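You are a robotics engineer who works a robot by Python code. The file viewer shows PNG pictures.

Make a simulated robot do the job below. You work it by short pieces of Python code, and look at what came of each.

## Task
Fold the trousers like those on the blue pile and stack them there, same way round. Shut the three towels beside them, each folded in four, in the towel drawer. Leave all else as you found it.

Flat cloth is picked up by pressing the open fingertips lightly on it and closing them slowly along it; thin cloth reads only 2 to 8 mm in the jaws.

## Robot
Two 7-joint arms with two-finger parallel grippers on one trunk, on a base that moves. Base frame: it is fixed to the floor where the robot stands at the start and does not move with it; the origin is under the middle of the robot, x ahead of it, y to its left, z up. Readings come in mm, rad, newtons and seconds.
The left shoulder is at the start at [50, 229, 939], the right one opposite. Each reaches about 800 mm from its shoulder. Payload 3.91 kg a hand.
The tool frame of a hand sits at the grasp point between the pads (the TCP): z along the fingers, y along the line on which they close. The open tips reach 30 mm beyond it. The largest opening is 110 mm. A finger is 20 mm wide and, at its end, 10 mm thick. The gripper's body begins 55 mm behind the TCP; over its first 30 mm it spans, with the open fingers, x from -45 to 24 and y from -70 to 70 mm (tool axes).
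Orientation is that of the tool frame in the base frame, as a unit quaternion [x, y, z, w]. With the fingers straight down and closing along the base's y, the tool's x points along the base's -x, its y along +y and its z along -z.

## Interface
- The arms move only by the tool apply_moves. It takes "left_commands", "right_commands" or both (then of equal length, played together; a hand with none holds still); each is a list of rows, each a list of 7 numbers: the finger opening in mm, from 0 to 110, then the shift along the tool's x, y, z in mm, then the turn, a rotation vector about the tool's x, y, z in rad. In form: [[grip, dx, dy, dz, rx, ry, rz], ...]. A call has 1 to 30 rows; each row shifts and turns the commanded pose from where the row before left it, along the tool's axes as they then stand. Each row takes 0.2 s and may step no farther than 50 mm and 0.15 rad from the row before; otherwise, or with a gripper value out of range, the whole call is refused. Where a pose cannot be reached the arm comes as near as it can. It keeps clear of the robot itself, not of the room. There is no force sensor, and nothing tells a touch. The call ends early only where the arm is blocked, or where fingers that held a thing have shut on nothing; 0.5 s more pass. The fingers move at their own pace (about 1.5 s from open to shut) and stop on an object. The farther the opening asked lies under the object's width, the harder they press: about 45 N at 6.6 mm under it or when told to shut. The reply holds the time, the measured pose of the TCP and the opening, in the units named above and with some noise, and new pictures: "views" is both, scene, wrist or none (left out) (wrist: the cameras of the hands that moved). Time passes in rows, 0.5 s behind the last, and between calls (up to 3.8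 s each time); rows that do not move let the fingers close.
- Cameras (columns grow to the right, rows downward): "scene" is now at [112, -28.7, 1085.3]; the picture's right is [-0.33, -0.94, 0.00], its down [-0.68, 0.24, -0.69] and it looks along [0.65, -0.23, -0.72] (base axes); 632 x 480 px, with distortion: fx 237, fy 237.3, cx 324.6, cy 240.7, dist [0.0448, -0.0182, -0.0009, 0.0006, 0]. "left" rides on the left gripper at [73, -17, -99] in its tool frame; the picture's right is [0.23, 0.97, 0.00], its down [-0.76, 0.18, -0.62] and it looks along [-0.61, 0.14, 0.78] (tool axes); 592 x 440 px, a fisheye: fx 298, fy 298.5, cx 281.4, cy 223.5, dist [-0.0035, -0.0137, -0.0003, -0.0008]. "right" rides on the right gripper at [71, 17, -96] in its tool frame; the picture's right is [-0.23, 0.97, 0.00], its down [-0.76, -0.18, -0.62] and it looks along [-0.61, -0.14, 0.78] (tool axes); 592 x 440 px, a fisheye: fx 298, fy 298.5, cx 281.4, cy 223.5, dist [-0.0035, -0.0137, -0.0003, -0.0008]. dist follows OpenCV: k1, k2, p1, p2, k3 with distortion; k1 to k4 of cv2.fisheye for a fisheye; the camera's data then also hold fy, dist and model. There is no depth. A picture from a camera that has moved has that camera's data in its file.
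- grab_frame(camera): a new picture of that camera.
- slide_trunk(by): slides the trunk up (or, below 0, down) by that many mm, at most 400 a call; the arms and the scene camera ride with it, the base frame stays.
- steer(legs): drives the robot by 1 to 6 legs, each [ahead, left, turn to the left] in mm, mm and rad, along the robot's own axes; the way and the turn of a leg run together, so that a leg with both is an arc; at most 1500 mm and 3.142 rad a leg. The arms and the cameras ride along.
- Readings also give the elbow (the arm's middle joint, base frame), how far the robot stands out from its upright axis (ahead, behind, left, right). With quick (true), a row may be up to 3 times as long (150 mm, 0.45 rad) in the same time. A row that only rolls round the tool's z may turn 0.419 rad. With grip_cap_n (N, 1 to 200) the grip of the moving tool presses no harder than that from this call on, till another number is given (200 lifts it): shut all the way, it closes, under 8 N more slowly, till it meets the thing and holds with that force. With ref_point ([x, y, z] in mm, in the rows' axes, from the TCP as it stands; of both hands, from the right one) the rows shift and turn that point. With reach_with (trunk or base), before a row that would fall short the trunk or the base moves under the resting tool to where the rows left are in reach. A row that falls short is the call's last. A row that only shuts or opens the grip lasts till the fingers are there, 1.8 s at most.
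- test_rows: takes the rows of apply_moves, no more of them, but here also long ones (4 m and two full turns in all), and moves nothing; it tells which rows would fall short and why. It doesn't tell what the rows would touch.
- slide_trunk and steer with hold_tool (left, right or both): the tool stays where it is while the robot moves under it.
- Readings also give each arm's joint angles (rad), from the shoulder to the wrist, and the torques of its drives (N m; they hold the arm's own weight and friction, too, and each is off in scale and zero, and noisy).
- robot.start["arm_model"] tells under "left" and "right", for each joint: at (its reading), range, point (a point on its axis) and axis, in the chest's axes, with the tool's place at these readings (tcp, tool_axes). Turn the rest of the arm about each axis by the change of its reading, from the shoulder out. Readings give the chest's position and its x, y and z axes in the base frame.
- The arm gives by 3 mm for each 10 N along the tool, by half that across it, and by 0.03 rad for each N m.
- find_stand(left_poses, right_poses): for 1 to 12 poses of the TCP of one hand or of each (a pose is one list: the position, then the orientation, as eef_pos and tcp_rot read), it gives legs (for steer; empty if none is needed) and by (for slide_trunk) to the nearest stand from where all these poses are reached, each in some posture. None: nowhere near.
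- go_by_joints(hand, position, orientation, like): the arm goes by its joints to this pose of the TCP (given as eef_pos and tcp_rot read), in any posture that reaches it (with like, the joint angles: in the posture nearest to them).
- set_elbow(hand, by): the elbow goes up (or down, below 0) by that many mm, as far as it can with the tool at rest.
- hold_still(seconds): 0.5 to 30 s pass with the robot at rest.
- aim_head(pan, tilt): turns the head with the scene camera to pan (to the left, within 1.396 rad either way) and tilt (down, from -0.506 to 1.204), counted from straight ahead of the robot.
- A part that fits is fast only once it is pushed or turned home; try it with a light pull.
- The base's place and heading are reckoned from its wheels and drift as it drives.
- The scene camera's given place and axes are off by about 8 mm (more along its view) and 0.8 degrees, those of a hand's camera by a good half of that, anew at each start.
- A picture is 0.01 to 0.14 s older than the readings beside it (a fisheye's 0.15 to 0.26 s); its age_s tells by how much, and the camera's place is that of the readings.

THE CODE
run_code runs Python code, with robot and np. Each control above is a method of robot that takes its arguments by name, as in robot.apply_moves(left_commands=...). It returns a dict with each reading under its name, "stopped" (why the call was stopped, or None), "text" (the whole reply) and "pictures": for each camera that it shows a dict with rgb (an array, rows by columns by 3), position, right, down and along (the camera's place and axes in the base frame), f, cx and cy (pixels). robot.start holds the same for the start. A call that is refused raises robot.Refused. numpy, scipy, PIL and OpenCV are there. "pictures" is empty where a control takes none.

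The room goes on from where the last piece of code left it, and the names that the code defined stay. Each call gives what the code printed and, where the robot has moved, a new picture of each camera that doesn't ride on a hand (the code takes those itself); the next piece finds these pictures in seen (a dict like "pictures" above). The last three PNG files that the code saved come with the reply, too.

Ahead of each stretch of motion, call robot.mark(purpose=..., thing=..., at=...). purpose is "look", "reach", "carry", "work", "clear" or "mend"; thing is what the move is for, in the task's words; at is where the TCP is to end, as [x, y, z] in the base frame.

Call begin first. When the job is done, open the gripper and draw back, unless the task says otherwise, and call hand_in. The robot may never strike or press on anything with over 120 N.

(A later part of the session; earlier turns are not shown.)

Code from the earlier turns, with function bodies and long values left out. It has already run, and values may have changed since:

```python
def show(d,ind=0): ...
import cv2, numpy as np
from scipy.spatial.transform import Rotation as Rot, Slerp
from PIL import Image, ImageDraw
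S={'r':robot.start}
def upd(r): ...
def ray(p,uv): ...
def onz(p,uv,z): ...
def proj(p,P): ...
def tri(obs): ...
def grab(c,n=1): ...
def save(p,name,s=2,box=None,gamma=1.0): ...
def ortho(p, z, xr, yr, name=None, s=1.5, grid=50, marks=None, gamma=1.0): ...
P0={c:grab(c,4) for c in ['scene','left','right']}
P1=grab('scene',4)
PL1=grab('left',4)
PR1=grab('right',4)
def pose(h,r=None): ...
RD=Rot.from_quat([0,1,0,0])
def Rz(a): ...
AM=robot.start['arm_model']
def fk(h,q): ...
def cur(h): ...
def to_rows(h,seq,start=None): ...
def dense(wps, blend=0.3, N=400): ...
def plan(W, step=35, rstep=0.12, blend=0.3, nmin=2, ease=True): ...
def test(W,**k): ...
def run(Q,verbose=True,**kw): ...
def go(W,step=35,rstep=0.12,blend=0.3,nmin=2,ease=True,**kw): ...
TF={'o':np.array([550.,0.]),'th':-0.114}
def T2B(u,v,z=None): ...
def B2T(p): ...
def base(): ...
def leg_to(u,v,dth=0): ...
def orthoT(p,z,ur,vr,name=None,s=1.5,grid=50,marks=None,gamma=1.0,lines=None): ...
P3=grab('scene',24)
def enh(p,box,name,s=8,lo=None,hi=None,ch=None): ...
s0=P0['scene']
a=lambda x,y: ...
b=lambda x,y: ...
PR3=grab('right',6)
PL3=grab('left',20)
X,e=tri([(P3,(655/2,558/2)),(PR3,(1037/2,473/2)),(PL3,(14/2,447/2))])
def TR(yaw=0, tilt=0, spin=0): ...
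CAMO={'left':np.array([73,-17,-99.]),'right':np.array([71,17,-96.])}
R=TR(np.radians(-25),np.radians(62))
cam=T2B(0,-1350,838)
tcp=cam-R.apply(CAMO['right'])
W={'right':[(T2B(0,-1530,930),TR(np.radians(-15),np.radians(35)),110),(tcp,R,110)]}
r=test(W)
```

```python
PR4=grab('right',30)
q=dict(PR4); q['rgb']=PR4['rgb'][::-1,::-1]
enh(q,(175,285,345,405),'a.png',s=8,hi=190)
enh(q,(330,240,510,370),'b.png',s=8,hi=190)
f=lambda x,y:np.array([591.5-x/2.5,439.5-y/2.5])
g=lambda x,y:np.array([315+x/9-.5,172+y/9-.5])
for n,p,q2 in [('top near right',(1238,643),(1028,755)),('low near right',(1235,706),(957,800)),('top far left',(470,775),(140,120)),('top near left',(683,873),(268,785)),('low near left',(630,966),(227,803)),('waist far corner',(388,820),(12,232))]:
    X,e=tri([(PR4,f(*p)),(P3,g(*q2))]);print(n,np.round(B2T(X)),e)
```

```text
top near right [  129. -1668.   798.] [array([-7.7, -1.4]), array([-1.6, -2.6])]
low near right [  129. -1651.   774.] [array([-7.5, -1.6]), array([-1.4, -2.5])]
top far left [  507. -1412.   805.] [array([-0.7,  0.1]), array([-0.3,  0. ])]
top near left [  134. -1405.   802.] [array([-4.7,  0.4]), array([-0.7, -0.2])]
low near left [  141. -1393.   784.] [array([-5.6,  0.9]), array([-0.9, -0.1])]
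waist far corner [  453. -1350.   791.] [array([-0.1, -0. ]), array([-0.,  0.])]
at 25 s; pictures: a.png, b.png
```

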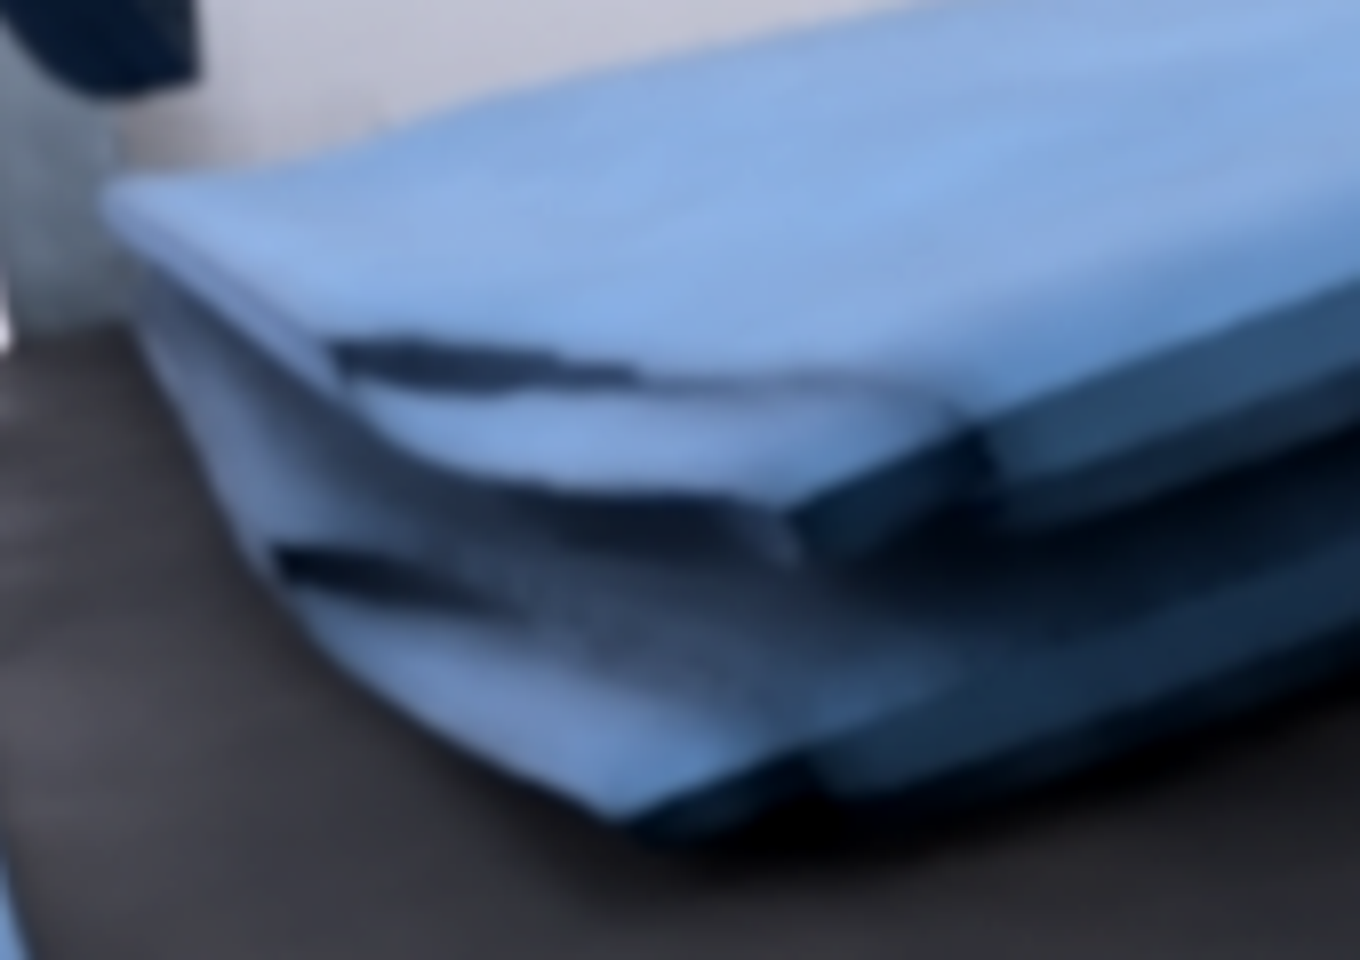

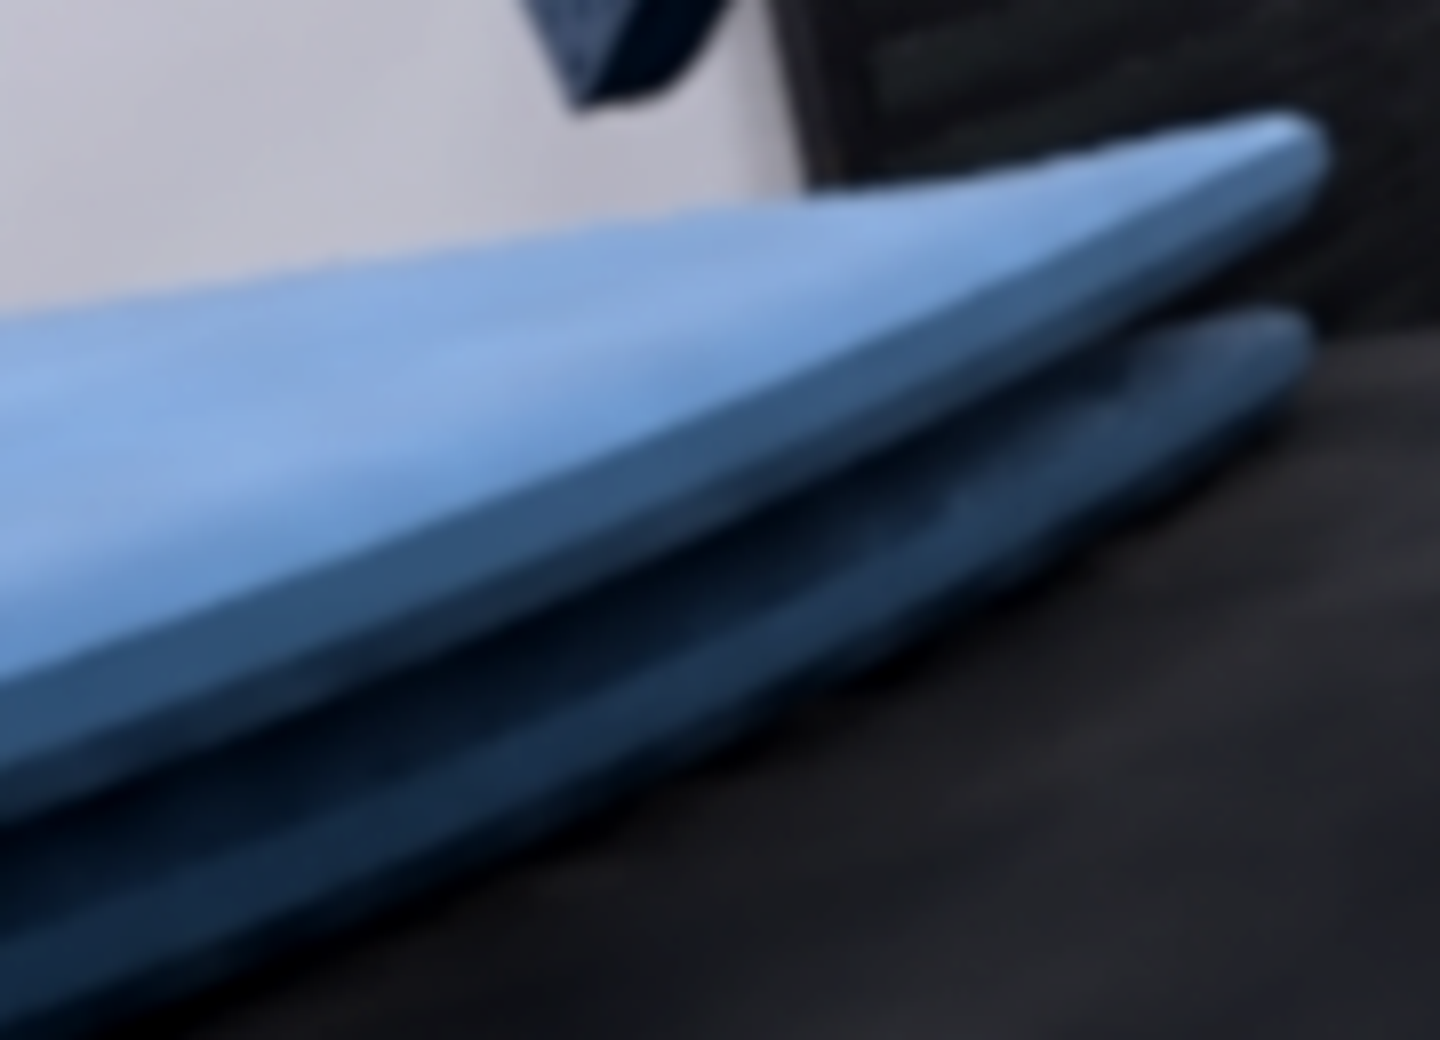

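```python
ps=[robot.grab_frame(camera='right')['pictures']['right']['rgb'].astype(float) for _ in range(60)]
A=np.mean(ps,0)[::-1,::-1]
def enhA(A,box,name,s,lo,hi,gm=0.6):
    a=A[box[1]:box[3],box[0]:box[2]]
    a=np.clip((a-lo)/(hi-lo),0,1)**gm*255
    Image.fromarray(a.astype(np.uint8)).resize((int((box[2]-box[0])*s),int((box[3]-box[1])*s)),Image.BICUBIC).save(name)
enhA(A,(180,245,505,405),'a.png',4.8,0,110)
enh(P0['scene'],(190,135,270,205),'b.png',s=12)
enh(P1,(115,265,200,345),'c.png',s=11)
```

```text
at 25 s; pictures: a.png, b.png, c.png
```

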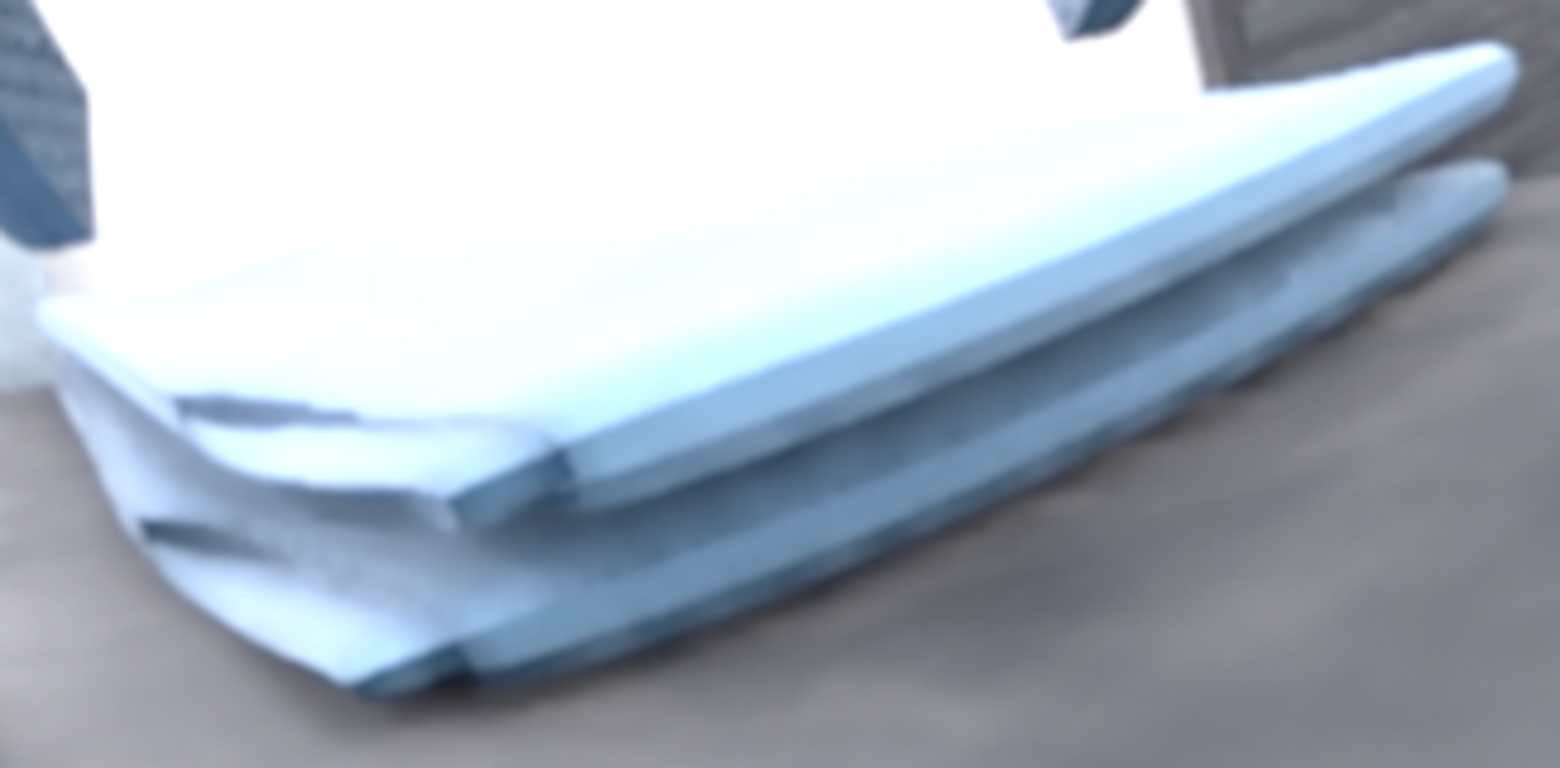

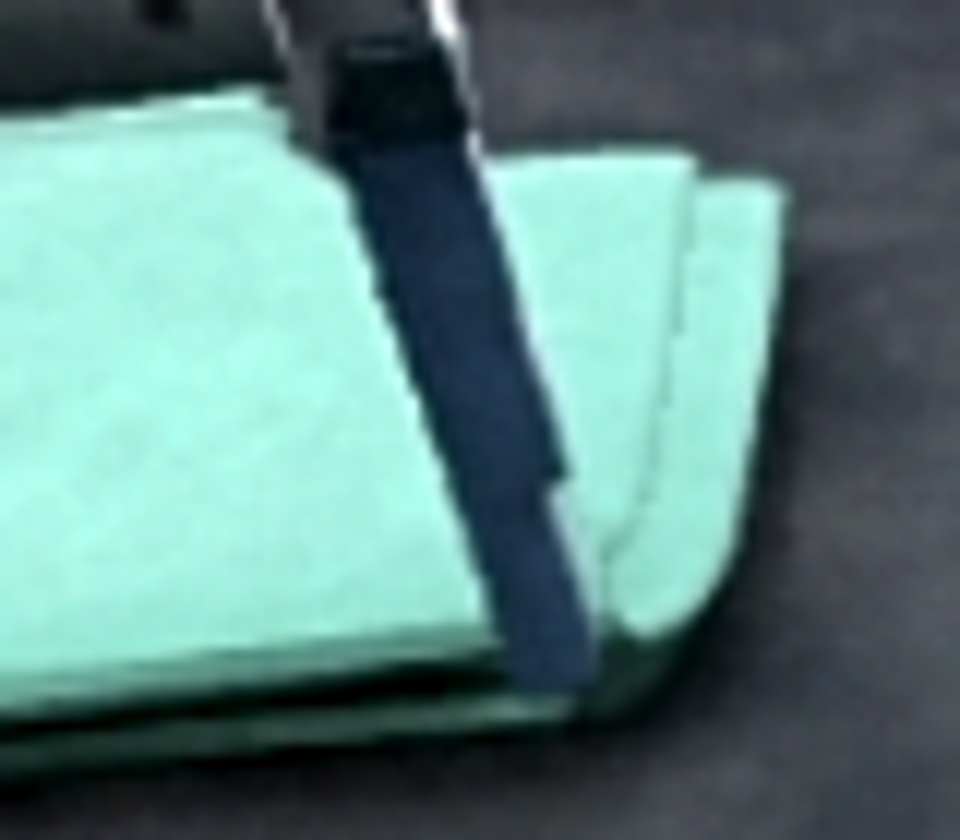

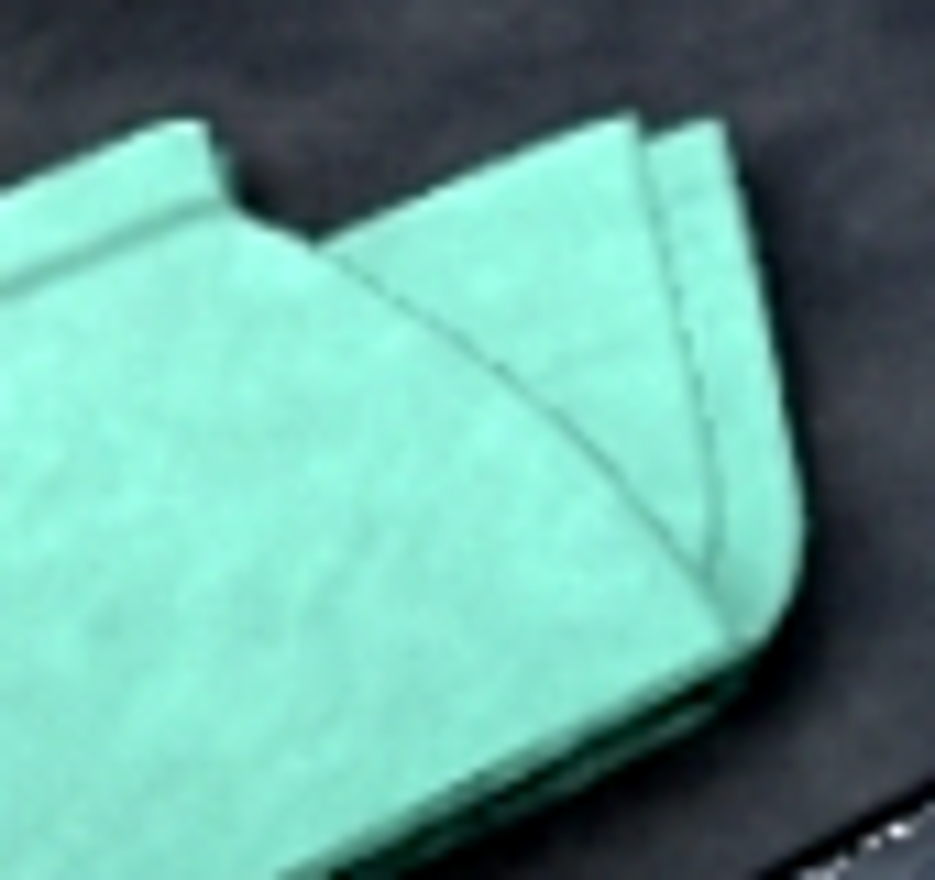

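```python
R=TR(np.radians(62),np.radians(64))
cam=T2B(120,-1790,815); tcp=cam-R.apply(CAMO['right'])
print(B2T(tcp),B2T(tcp+R.apply([0,0,30])),B2T(tcp-R.apply([0,0,190])))
W={'right':[(T2B(90,-1560,900),TR(np.radians(15),np.radians(62)),110),(T2B(150,-1700,875),TR(np.radians(55),np.radians(64)),110),(tcp,R,110)]}
r=test(W)
```

```text
[  190.13009855 -1694.31539359   836.7307472 ] [  202.78884592 -1670.5077524    823.57961279] [  109.9580319  -1845.09712113   920.02126509]
15 rows: right hand would fall short: row 3, 4, 5, 6, 7, 8, 9, 10, 11, 12, 13, 14, 15 (row 3: joint 3, 5 at its end (1 is at the shoulder); short by 26.0 mm and 0.122 rad; the last pose is in reach with the trunk moved by -150.0 mm; with reach_with the robot looks for a place from which the rows are in reach)
at 25 s; pictures: scene
```

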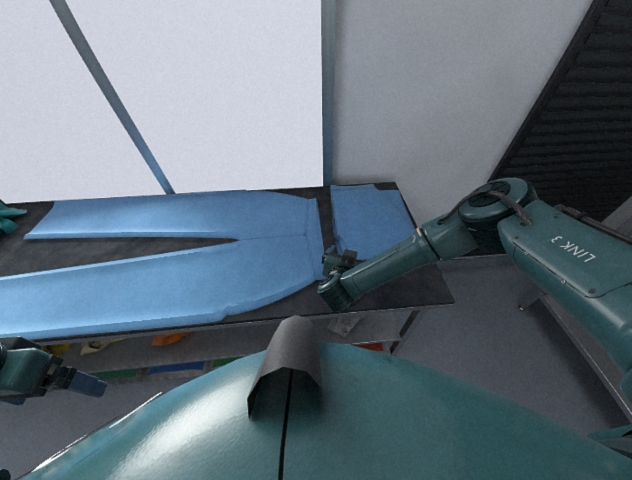

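```python
def rotm(a,t):
    K=np.array([[0,-a[2],a[1]],[a[2],0,-a[0]],[-a[1],a[0],0]]); return np.eye(3)+np.sin(t)*K+(1-np.cos(t))*K@K
ZM={}
for h in ['left','right']:
    m=AM[h]; R=np.eye(3); t=np.zeros(3); ax=[];pt=[]
    for i in range(7):
        a=np.array(m['axis'][i]);a=a/np.linalg.norm(a); p=np.array(m['point'][i])
        ax.append(R@a); pt.append(R@p+t)
        Ri=rotm(a,-m['at'][i]); t=R@(p-Ri@p)+t; R=R@Ri
    ZM[h]=dict(ax=np.array(ax),pt=np.array(pt),tcp=R@np.array(m['tcp'])+t,R=R@np.array(m['tool_axes']).T,rng=np.array(m['range']))
    print(h);print(np.round(ZM[h]['ax'],3));print(np.round(ZM[h]['pt']));print(np.round(ZM[h]['tcp']),np.round(ZM[h]['R'],3))
```

```text
left
[[ 0. -1.  0.]
 [ 1.  0. -0.]
 [ 0. -0.  1.]
 [ 0. -1. -0.]
 [ 0. -0.  1.]
 [ 0. -1. -0.]
 [ 0. -0.  1.]]
[[  50.  165.    0.]
 [  50.  229.    0.]
 [  50.  229.  -93.]
 [  70.  229. -310.]
 [  50.  229. -406.]
 [  50.  229. -610.]
 [  50.  229. -665.]]
[  50.  229. -800.] [[-1.  0. -0.]
 [-0.  1.  0.]
 [ 0.  0. -1.]]
right
[[ 0. -1.  0.]
 [-1.  0. -0.]
 [ 0.  0. -1.]
 [ 0. -1. -0.]
 [ 0.  0. -1.]
 [ 0. -1. -0.]
 [ 0. -0. -1.]]
[[  50. -165.    0.]
 [  50. -229.    0.]
 [  50. -229.  -93.]
 [  70. -229. -310.]
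 [  50. -229. -406.]
 [  50. -229. -610.]
 [  50. -229. -665.]]
[  50. -229. -800.] [[-1.  0.  0.]
 [-0.  1. -0.]
 [-0. -0. -1.]]
at 25 s; pictures: none, as the robot has not moved
```

```python
RNG=ZM['left']['rng']; RDm=RD.as_matrix()
import warnings; warnings.filterwarnings('ignore')
_q4=np.linspace(0,2.7,2701)
def _w(q4):
    c,s=np.cos(q4),np.sin(q4)
    return np.stack([20+(-20*c+300*s),0*q4,-310+(-20*s-300*c)],-1)
_d=np.linalg.norm(_w(_q4),axis=1); _i0=np.argmax(_d)
PSI=np.radians(np.arange(-180,180,3.))
def ik(h,p,Rm,psi=PSI):
    # p, Rm in chest frame. returns q (n,7), margin, elbow
    s=1 if h=='left' else -1
    Sh=np.array([50,229*s,0.]); w=p-190*Rm[:,2]-Sh; d=np.linalg.norm(w)
    if d>_d[_i0] or d<_d[2513]: return None
    q4=np.interp(-d,-_d[_i0:],_q4[_i0:]); w0=_w(np.array(q4))/d; n=w/d
    a=np.cross(w0,n); R0=Rot.from_rotvec(a/np.linalg.norm(a)*np.arctan2(np.linalg.norm(a),w0@n))
    Rs=Rot.from_rotvec(psi[:,None]*n)*R0
    el=Rs.apply([20,0,-310])+Sh
    e=Rs.as_euler('YXZ'); out=[]
    Rw=(Rs*Rot.from_rotvec([0,-q4,0])).inv()*Rot.from_matrix(Rm@RDm.T)
    f=Rw.as_euler('ZYZ'); wr=lambda x:(x+np.pi)%(2*np.pi)-np.pi
    for sb in (0,1):
        ee=e if sb==0 else np.c_[e[:,0]+np.pi,np.pi-e[:,1],e[:,2]+np.pi]
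        for wb in (0,1):
            ff=f if wb==0 else np.c_[f[:,0]+np.pi,-f[:,1],f[:,2]+np.pi]
            out.append(np.c_[wr(-ee[:,0]),wr(s*ee[:,1]),wr(s*ee[:,2]),np.full(len(psi),q4),wr(s*ff[:,0]),wr(-ff[:,1]),wr(s*ff[:,2])])
    q=np.vstack(out); M=np.minimum(q-RNG[:,0],RNG[:,1]-q); M[:,3]+=0.3
    return q,M.min(1),np.vstack([el]*4),d
def chest_now():
    r=S['r']; return np.array(r['chest position']),base()[2]
def to_chest(p,R,ch):
    Rc=Rz(ch[1]); return Rc.inv().apply(np.array(p,float)-ch[0]),(Rc.inv()*R).as_matrix()
def stand(u,v,z,dth=0): return T2B(u,v,z),TF['th']+dth
def best(h,p,R,ch=None,like=None):
    o=ik(h,*to_chest(p,R,ch or chest_now()))
    if o is None: return 'out of reach'
    q,m,el,d=o; s=1 if h=='left' else -1
    ok=(el[:,1]*s>150)
    res=[]
    for sg in (1,-1):
        k=ok&(q[:,5]*sg>0)
        if k.any():
            i=np.where(k)[0][np.argmax(m[k])]; res.append('m %.2f q %s el %s'%(m[i],np.round(q[i],2),np.round(el[i])))
    return 'd %.0f | '%d+' | '.join(res)
def follow(h,seq,ch=None,q0=None,verbose=True):
    # best-case continuous posture along a pose sequence (dynamic programming), returns min margin
    ch=ch or chest_now(); s=1 if h=='left' else -1
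    prev=None if q0 is None else (np.array([q0]),np.array([9.]))
    back=[];Qs=[]
    for k,(p,R,*_) in enumerate(seq):
        o=ik(h,*to_chest(p,R,ch))
        if o is None:
            if verbose: print(h,'row',k,'out of reach')
            return -9
        q,m,el,d=o; ok=(m>0)&(el[:,1]*s>120); q=q[ok]; m=m[ok]
        if len(q)==0:
            if verbose: print(h,'row',k,'no posture')
            return -1
        if prev is None: val=m; bi=np.zeros(len(q),int)
        else:
            D=np.abs(q[:,None]-prev[0][None]).max(2); V=np.where(D<0.6,prev[1][None]-0.002*D,-1); bi=V.argmax(1); val=np.minimum(V.max(1),m)
        if val.max()<=0:
            if verbose: print(h,'row',k,'not continuous')
            return -1
        prev=(q,val); back.append(bi); Qs.append(q)
    i=prev[1].argmax(); mm=prev[1][i]; path=[]
    for k in range(len(Qs)-1,-1,-1): path.append(Qs[k][i]); i=back[k][i]
    if verbose: print(h,'margin %.2f'%mm,'first',np.round(path[-1],2),'last',np.round(path[0],2))
    return mm
print(best('right',*pose('right')),S['r']['right_joint angles'])
print(best('left',*pose('left')),S['r']['left_joint angles'])
Q=plan(W)
for z in [1100,1040,980,920]:
    c=chest_now(); c[0][2]=z
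    print(z,best('right',tcp,R,c)); follow('right',Q['right'],c)
```

```text
d 460 | m 0.50 q [ 0.23  0.12 -0.76  1.57  2.36  1.26 -1.83] el [ 133. -254. -298.] | m 0.63 q [ 0.37  0.24 -0.97  1.57 -0.63 -1.38  1.45] el [ 170. -287. -281.] [1.293, 0.204, -2.244, 1.567, -2.854, 1.553, -0.763]
d 263 | m 0.43 q [ 1.17  1.86 -1.62  2.39 -1.82  1.19 -2.57] el [-15. 532.  27.] | m 0.43 q [ 1.76  1.92 -2.1   2.39  1.27 -1.38  0.51] el [-36. 526. -27.] [1.525, 1.885, -1.916, 2.386, -1.852, 1.295, -2.602]
Traceback (most recent call last):
  File "code17", line 75, in <module>
    print(z,best('right',tcp,R,c)); follow('right',Q['right'],c)
            ~~~~^^^^^^^^^^^^^^^^^
  File "code17", line 35, in best
    o=ik(h,*to_chest(p,R,ch or chest_now()))
            ~~~~~~~~^^^^^^^^^^^^^^^^^^^^^^^
  File "code17", line 32, in to_chest
    Rc=Rz(ch[1]); return Rc.inv().apply(np.array(p,float)-ch[0]),(Rc.inv()*R).as_matrix()
                                                                  ~~~~~~~~^~
TypeError: Argument 'other' has incorrect type (expected scipy.spatial.transform._rotation.Rotation, got numpy.ndarray)
at 25 s; pictures: none, as the robot has not moved
```

```python
R=TR(np.radians(62),np.radians(64))
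for z in [1100,1040,980,920]:
    c=chest_now(); c[0][2]=z
    print(z,best('right',tcp,R,c)); follow('right',Q['right'],c)
    print('   now',best('right',*pose('right'),c))
```

```text
1100 d 602 | m 0.71 q [ 1.28  0.79 -1.81  0.48 -0.07  1.3   1.26] el [ 270. -436.  -72.] | m 0.61 q [ 1.02  0.74 -0.82  0.48  2.21 -1.4  -1.7 ] el [ 260. -428. -113.]
right margin 0.51 first [ 0.29  0.11 -0.64  1.96 -0.62 -1.49  0.88] last [ 0.97  0.7  -0.53  0.48  1.95 -1.45 -1.67]
   now d 386 | m 0.42 q [ 0.29  0.02 -0.63  1.91  2.42  1.5  -2.25] el [ 153. -224. -293.] | m 0.46 q [ 0.31  0.06 -0.66  1.91 -0.69 -1.52  0.93] el [ 160. -234. -291.]
1040 d 587 | m 0.77 q [ 1.41  0.92 -1.79  0.7  -0.18  1.24  1.4 ] el [ 251. -463.  -37.] | m 0.64 q [ 1.04  0.85 -0.81  0.7   2.21 -1.37 -1.53] el [ 243. -452.  -97.]
right margin 0.40 first [ 0.37  0.02 -0.57  2.05 -0.61 -1.6   0.71] last [ 0.94  0.73 -0.34  0.7   1.81 -1.5  -1.46]
   now d 366 | m 0.37 q [ 0.38 -0.03 -0.6   1.99  2.45  1.63 -2.39] el [ 180. -208. -281.] | m 0.37 q [ 0.38 -0.03 -0.6   1.99 -0.7  -1.63  0.75] el [ 180. -208. -281.]
980 d 578 | m 0.77 q [ 1.54  0.98 -1.78  0.8  -0.27  1.24  1.53] el [ 240. -475.  -10.] | m 0.63 q [ 1.15  0.92 -0.87  0.8   2.24 -1.38 -1.4 ] el [ 238. -466.  -71.]
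right margin 0.42 first [ 1.99  0.41 -2.12  2.09  0.76 -1.58  2.16] last [ 1.03  0.82 -0.49  0.8   1.94 -1.48 -1.34]
   now d 356 | m 0.40 q [ 2.03  0.31 -2.16  2.03 -2.3   1.59 -0.9 ] el [ 325. -306.  122.] | m 0.40 q [ 2.03  0.31 -2.16  2.03  0.85 -1.59  2.24] el [ 325. -306.  122.]
920 d 575 | m 0.73 q [ 1.67  0.99 -1.78  0.83 -0.34  1.28  1.65] el [ 235. -478.   14.] | m 0.59 q [ 1.28  0.94 -0.92  0.83  2.24 -1.42 -1.29] el [ 240. -471.  -45.]
right margin 0.45 first [ 2.15  0.43 -2.08  2.09  0.91 -1.55  2.06] last [ 1.15  0.85 -0.53  0.83  1.94 -1.53 -1.23]
   now d 355 | m 0.45 q [ 2.18  0.33 -2.12  2.03 -2.16  1.56 -1.  ] el [ 301. -314.  162.] | m 0.45 q [ 2.18  0.33 -2.12  2.03  0.98 -1.56  2.14] el [ 301. -314.  162.]
at 25 s; pictures: none, as the robot has not moved
```

```python
robot.mark(purpose='look',thing='layers of the blue pile',at=list(tcp))
r=upd(robot.slide_trunk(by=-220,hold_tool='both')); print(r['text'])
r=test(W)
if 'every row is in reach' in r['text']:
    go(W)
    PR5=grab('right',30); save(PR5['rgb'][::-1,::-1],'r.png',s=2.5,gamma=.7)
```

```text
time: 28.4
left_eef_pos: [279.4, -866.1, 961.2]
left_tcp_rot: [0.065, 0.998, 0.0, 0.001]
left_finger_gap: 110.0
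left_joint angles: [1.787, 1.796, -1.199, 2.32, -1.187, 2.019, -2.534]
left_joint torques: [2.08, -0.71, 4.83, -1.33, -0.05, -0.12, -0.11]
left_elbow: [69.0, -701.1, 1014.1]
right_eef_pos: [488.4, -1417.6, 856.6]
right_tcp_rot: [0.232, 0.826, -0.139, 0.494]
right_finger_gap: 110.0
right_joint angles: [1.747, 0.389, -1.997, 2.012, -2.517, 1.731, -1.016]
right_joint torques: [12.66, 0.29, 4.86, -0.56, -0.78, 0.35, 0.1]
right_elbow: [294.1, -1604.2, 1061.0]
trunk travel left (down, up): [-240.0, 263.0]
robot x, y, heading: [0.2, -1228.0, -0.132]
stands out: [560.0, 300.0, 600.0, 400.0]
chest position: [-0.4, -1231.5, 1017.7]
chest axes: [[0.9912, -0.1321, 0.0001], [0.1321, 0.9912, 0.0], [-0.0001, 0.0, 1.0]]
head pan, tilt: [-0.099, 0.85]
15 rows: right hand would fall short: row 9, 10, 11, 12, 13, 14, 15 (row 9: joint 7 at its end (1 is at the shoulder); short by 7.0 mm and 0.035 rad; another posture of the arm reaches the last pose; with reach_with the robot looks for a place from which the rows are in reach)
at 28 s; pictures: scene
```

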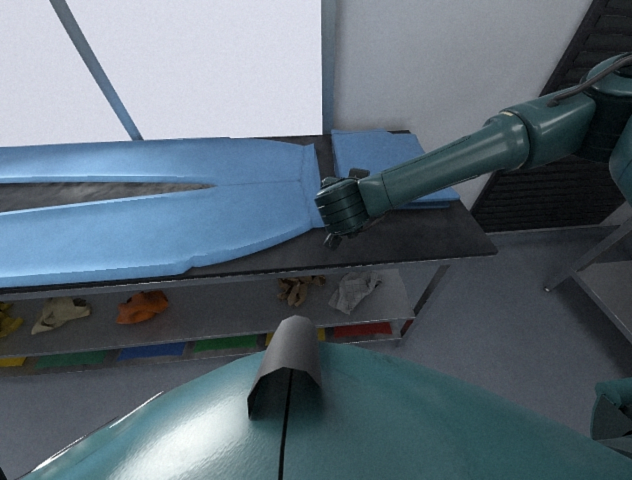

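```python
D=np.radians
print(follow('right',plan(W)['right'],q0=S['r']['right_joint angles']))
for tl in [50,40,25]:
    W={'right':[(T2B(90,-1560,890),TR(D(10),D(tl)),110),(T2B(150,-1700,875),TR(D(50),D((tl+64)/2)),110),(tcp,R,110)]}
    print(follow('right',plan(W)['right'],q0=S['r']['right_joint angles']))
    r=test(W)
```

```text
right row 8 not continuous
-1
right row 8 not continuous
-1
15 rows: right hand would fall short: row 9, 10, 11, 12, 13, 14, 15 (row 9: joint 7 at its end (1 is at the shoulder); short by 8.0 mm and 0.035 rad; another posture of the arm reaches the last pose; with reach_with the robot looks for a place from which the rows are in reach)
right row 9 not continuous
-1
16 rows: right hand would fall short: row 10, 11, 12, 13, 14, 15, 16 (row 10: joint 7 at its end (1 is at the shoulder); short by 20.0 mm and 0.087 rad; another posture of the arm reaches the last pose; with reach_with the robot looks for a place from which the rows are in reach)
right row 10 not continuous
-1
19 rows: right hand would fall short: row 11, 12, 13, 14, 15, 16, 17, 18, 19 (row 11: joint 7 at its end (1 is at the shoulder); short by 4.0 mm and 0.017 rad; another posture of the arm reaches the last pose; with reach_with the robot looks for a place from which the rows are in reach)
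at 28 s; pictures: scene
```

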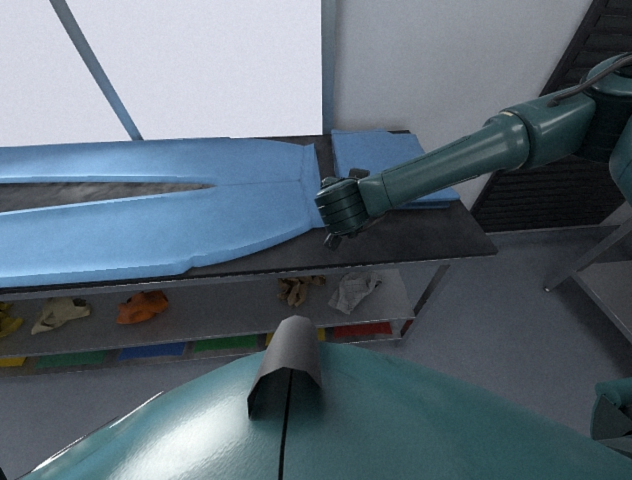

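```python
def WP(u,v,z,yaw=0,tilt=0,spin=0,g=110): return (T2B(u,v,z),TR(D(yaw),D(tilt),D(spin)),g)
R=TR(D(45),D(95),D(-180)); cam=T2B(45,-1850,812); tcp=cam-R.apply(CAMO['right'])
print(B2T(tcp),[np.round(B2T(tcp+R.apply([0,y,30]))) for y in (-65,65)],B2T(tcp-R.apply([0,0,190])))
W={'right':[WP(100,-1540,900,-15,62,-70),WP(110,-1720,890,15,70,-140),WP(115,-1800,820,38,85,-175),(tcp,R,110)]}
print(follow('right',plan(W,rstep=.14)['right'],q0=S['r']['right_joint angles']))
r=test(W,rstep=.14)
```

```text
[  104.97874084 -1765.9796286    749.63712774] [array([   80., -1699.,   752.]), array([  172., -1791.,   752.])] [  -28.86030418 -1899.81867361   733.07753662]
right margin 0.18 first [ 1.91  0.34 -2.17  2.03 -2.41  1.61 -0.82] last [ 0.38  0.7   0.18  0.75 -0.9   1.44 -1.78]
0.18298191244012615
25 rows: right hand would fall short: row 18, 23, 24, 25 (row 18: the arm can't take that pose from this posture; short by 19.0 mm and 0.105 rad; another posture of the arm reaches the last pose; with reach_with the robot looks for a place from which the rows are in reach)
at 28 s; pictures: scene
```

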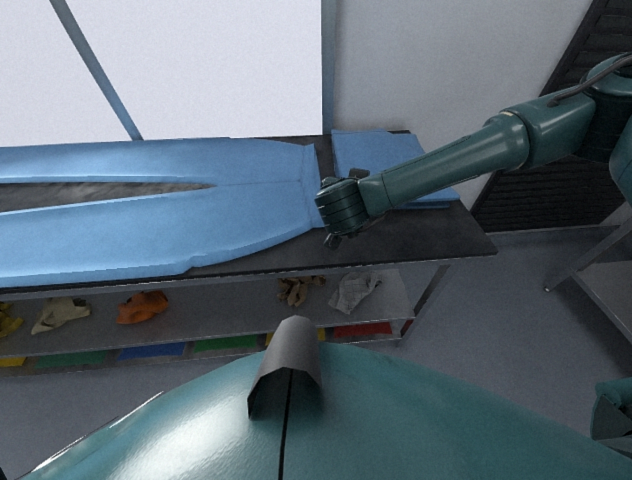

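```python
R=TR(D(45),D(90),D(-180)); cam=T2B(35,-1865,825); tcp=cam-R.apply(CAMO['right'])
print(B2T(tcp),[np.round(B2T(tcp+R.apply([0,y,30]))) for y in (-65,65)],B2T(tcp-R.apply([0,0,190])))
W={'right':[WP(80,-1540,890,-10,35,-70),WP(70,-1720,865,30,35,-160),WP(80,-1800,800,45,70,-180),(tcp,R,110)]}
print(follow('right',plan(W,rstep=.14)['right'],q0=S['r']['right_joint angles']))
r=test(W,rstep=.14)
if 'every row is in reach' in r['text']:
    robot.mark(purpose='look',thing='layers of the blue pile',at=list(tcp))
    go(W,rstep=.14)
    PR5=grab('right',30); save(PR5,'r.png',s=2.5,gamma=.7)
```

```text
[   90.86143571 -1785.09693373   754.        ] [array([   66., -1718.,   754.]), array([  158., -1810.,   754.])] [  -43.48885271 -1919.44722215   754.        ]
right margin 0.40 first [ 1.92  0.34 -2.16  2.03 -2.37  1.6  -0.84] last [ 0.33  0.88 -0.1   0.8  -0.61  1.34 -1.82]
0.39955445829661046
25 rows: every row is in reach
right pos [  436.3 -1783.8   753.1] err [-0.9  0.  -0.9] rot err 0.009 gap 110.0 q [0.908, 1.152, -1.621, 0.803, 0.508, 1.314, -2.257]
at 34 s; pictures: scene, r.png
```

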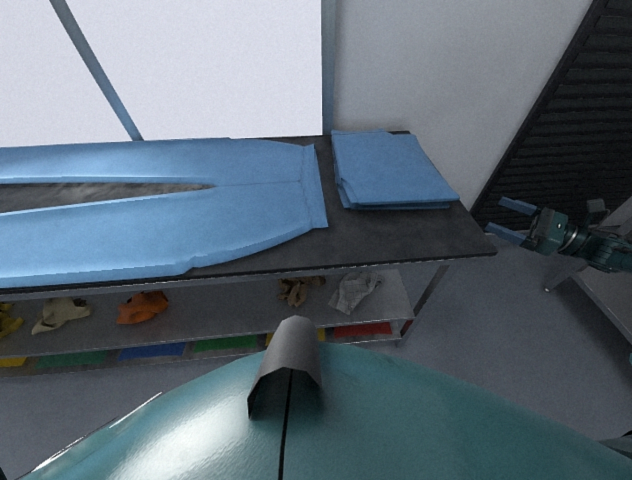

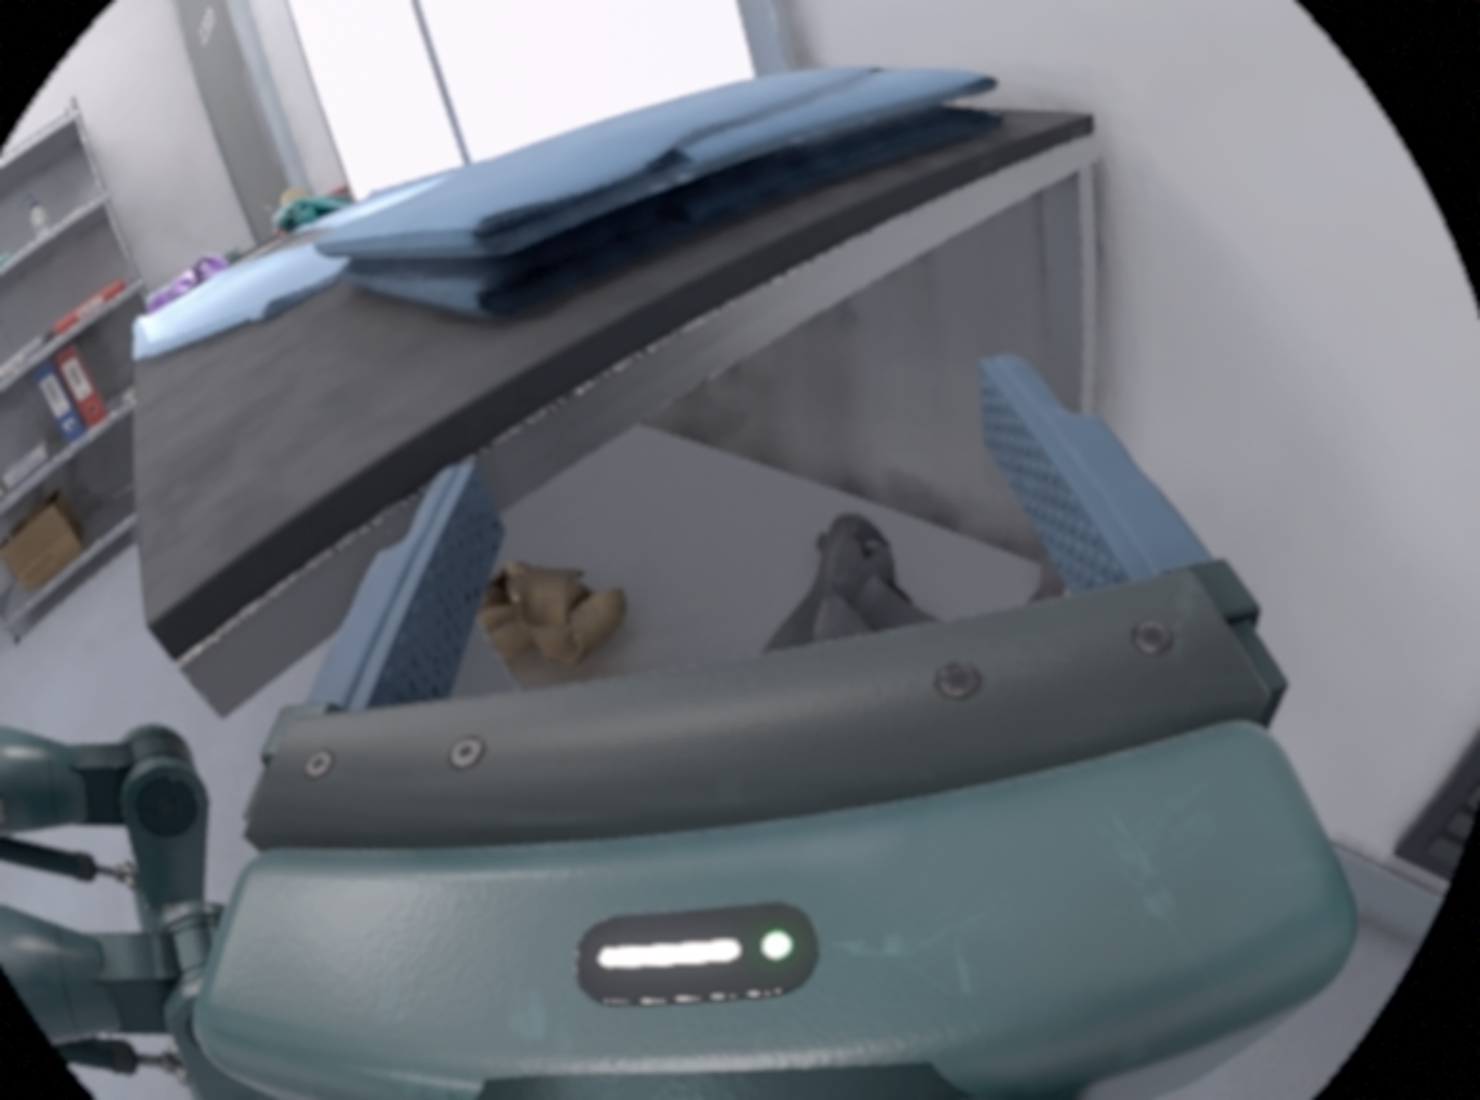

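```python
ps=[robot.grab_frame(camera='right')['pictures']['right']['rgb'].astype(float) for _ in range(60)]
A=np.mean(ps,0)
enhA(A,(175,45,305,135),'a.png',11,0,150,0.6)
enhA(A,(275,15,410,100),'b.png',11,0,150,0.6)
print(S['r']['text'])
PL5=grab('left',8); save(PL5,'l.png',s=2,gamma=.7)
```

```text
time: 33.9
left_eef_pos: [279.4, -866.1, 960.5]
left_tcp_rot: [0.065, 0.998, 0.0, 0.001]
left_finger_gap: 110.0
left_joint angles: [1.785, 1.799, -1.206, 2.323, -1.192, 2.012, -2.538]
left_joint torques: [1.89, -1.59, 5.15, -1.79, 0.04, 0.01, -0.08]
left_elbow: [68.0, -700.9, 1014.8]
right_eef_pos: [436.3, -1783.8, 753.1]
right_tcp_rot: [0.667, 0.234, 0.67, -0.229]
right_finger_gap: 110.0
right_joint angles: [0.908, 1.152, -1.621, 0.803, 0.508, 1.314, -2.257]
right_joint torques: [9.42, 7.85, 3.87, -1.53, 0.73, 0.62, 0.12]
right_elbow: [95.0, -1753.0, 930.2]
right joints allow a turn about the tool's z of: [5.411, -0.698]
trunk travel left (down, up): [-240.0, 263.0]
robot x, y, heading: [0.2, -1228.0, -0.132]
stands out: [570.0, 300.0, 600.0, 680.0]
chest position: [-0.3, -1231.3, 1019.2]
chest axes: [[0.9912, -0.1321, 0.0], [0.1321, 0.9912, 0.0], [0.0, 0.0, 1.0]]
head pan, tilt: [-0.099, 0.85]
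at 34 s; pictures: a.png, b.png, l.png
```

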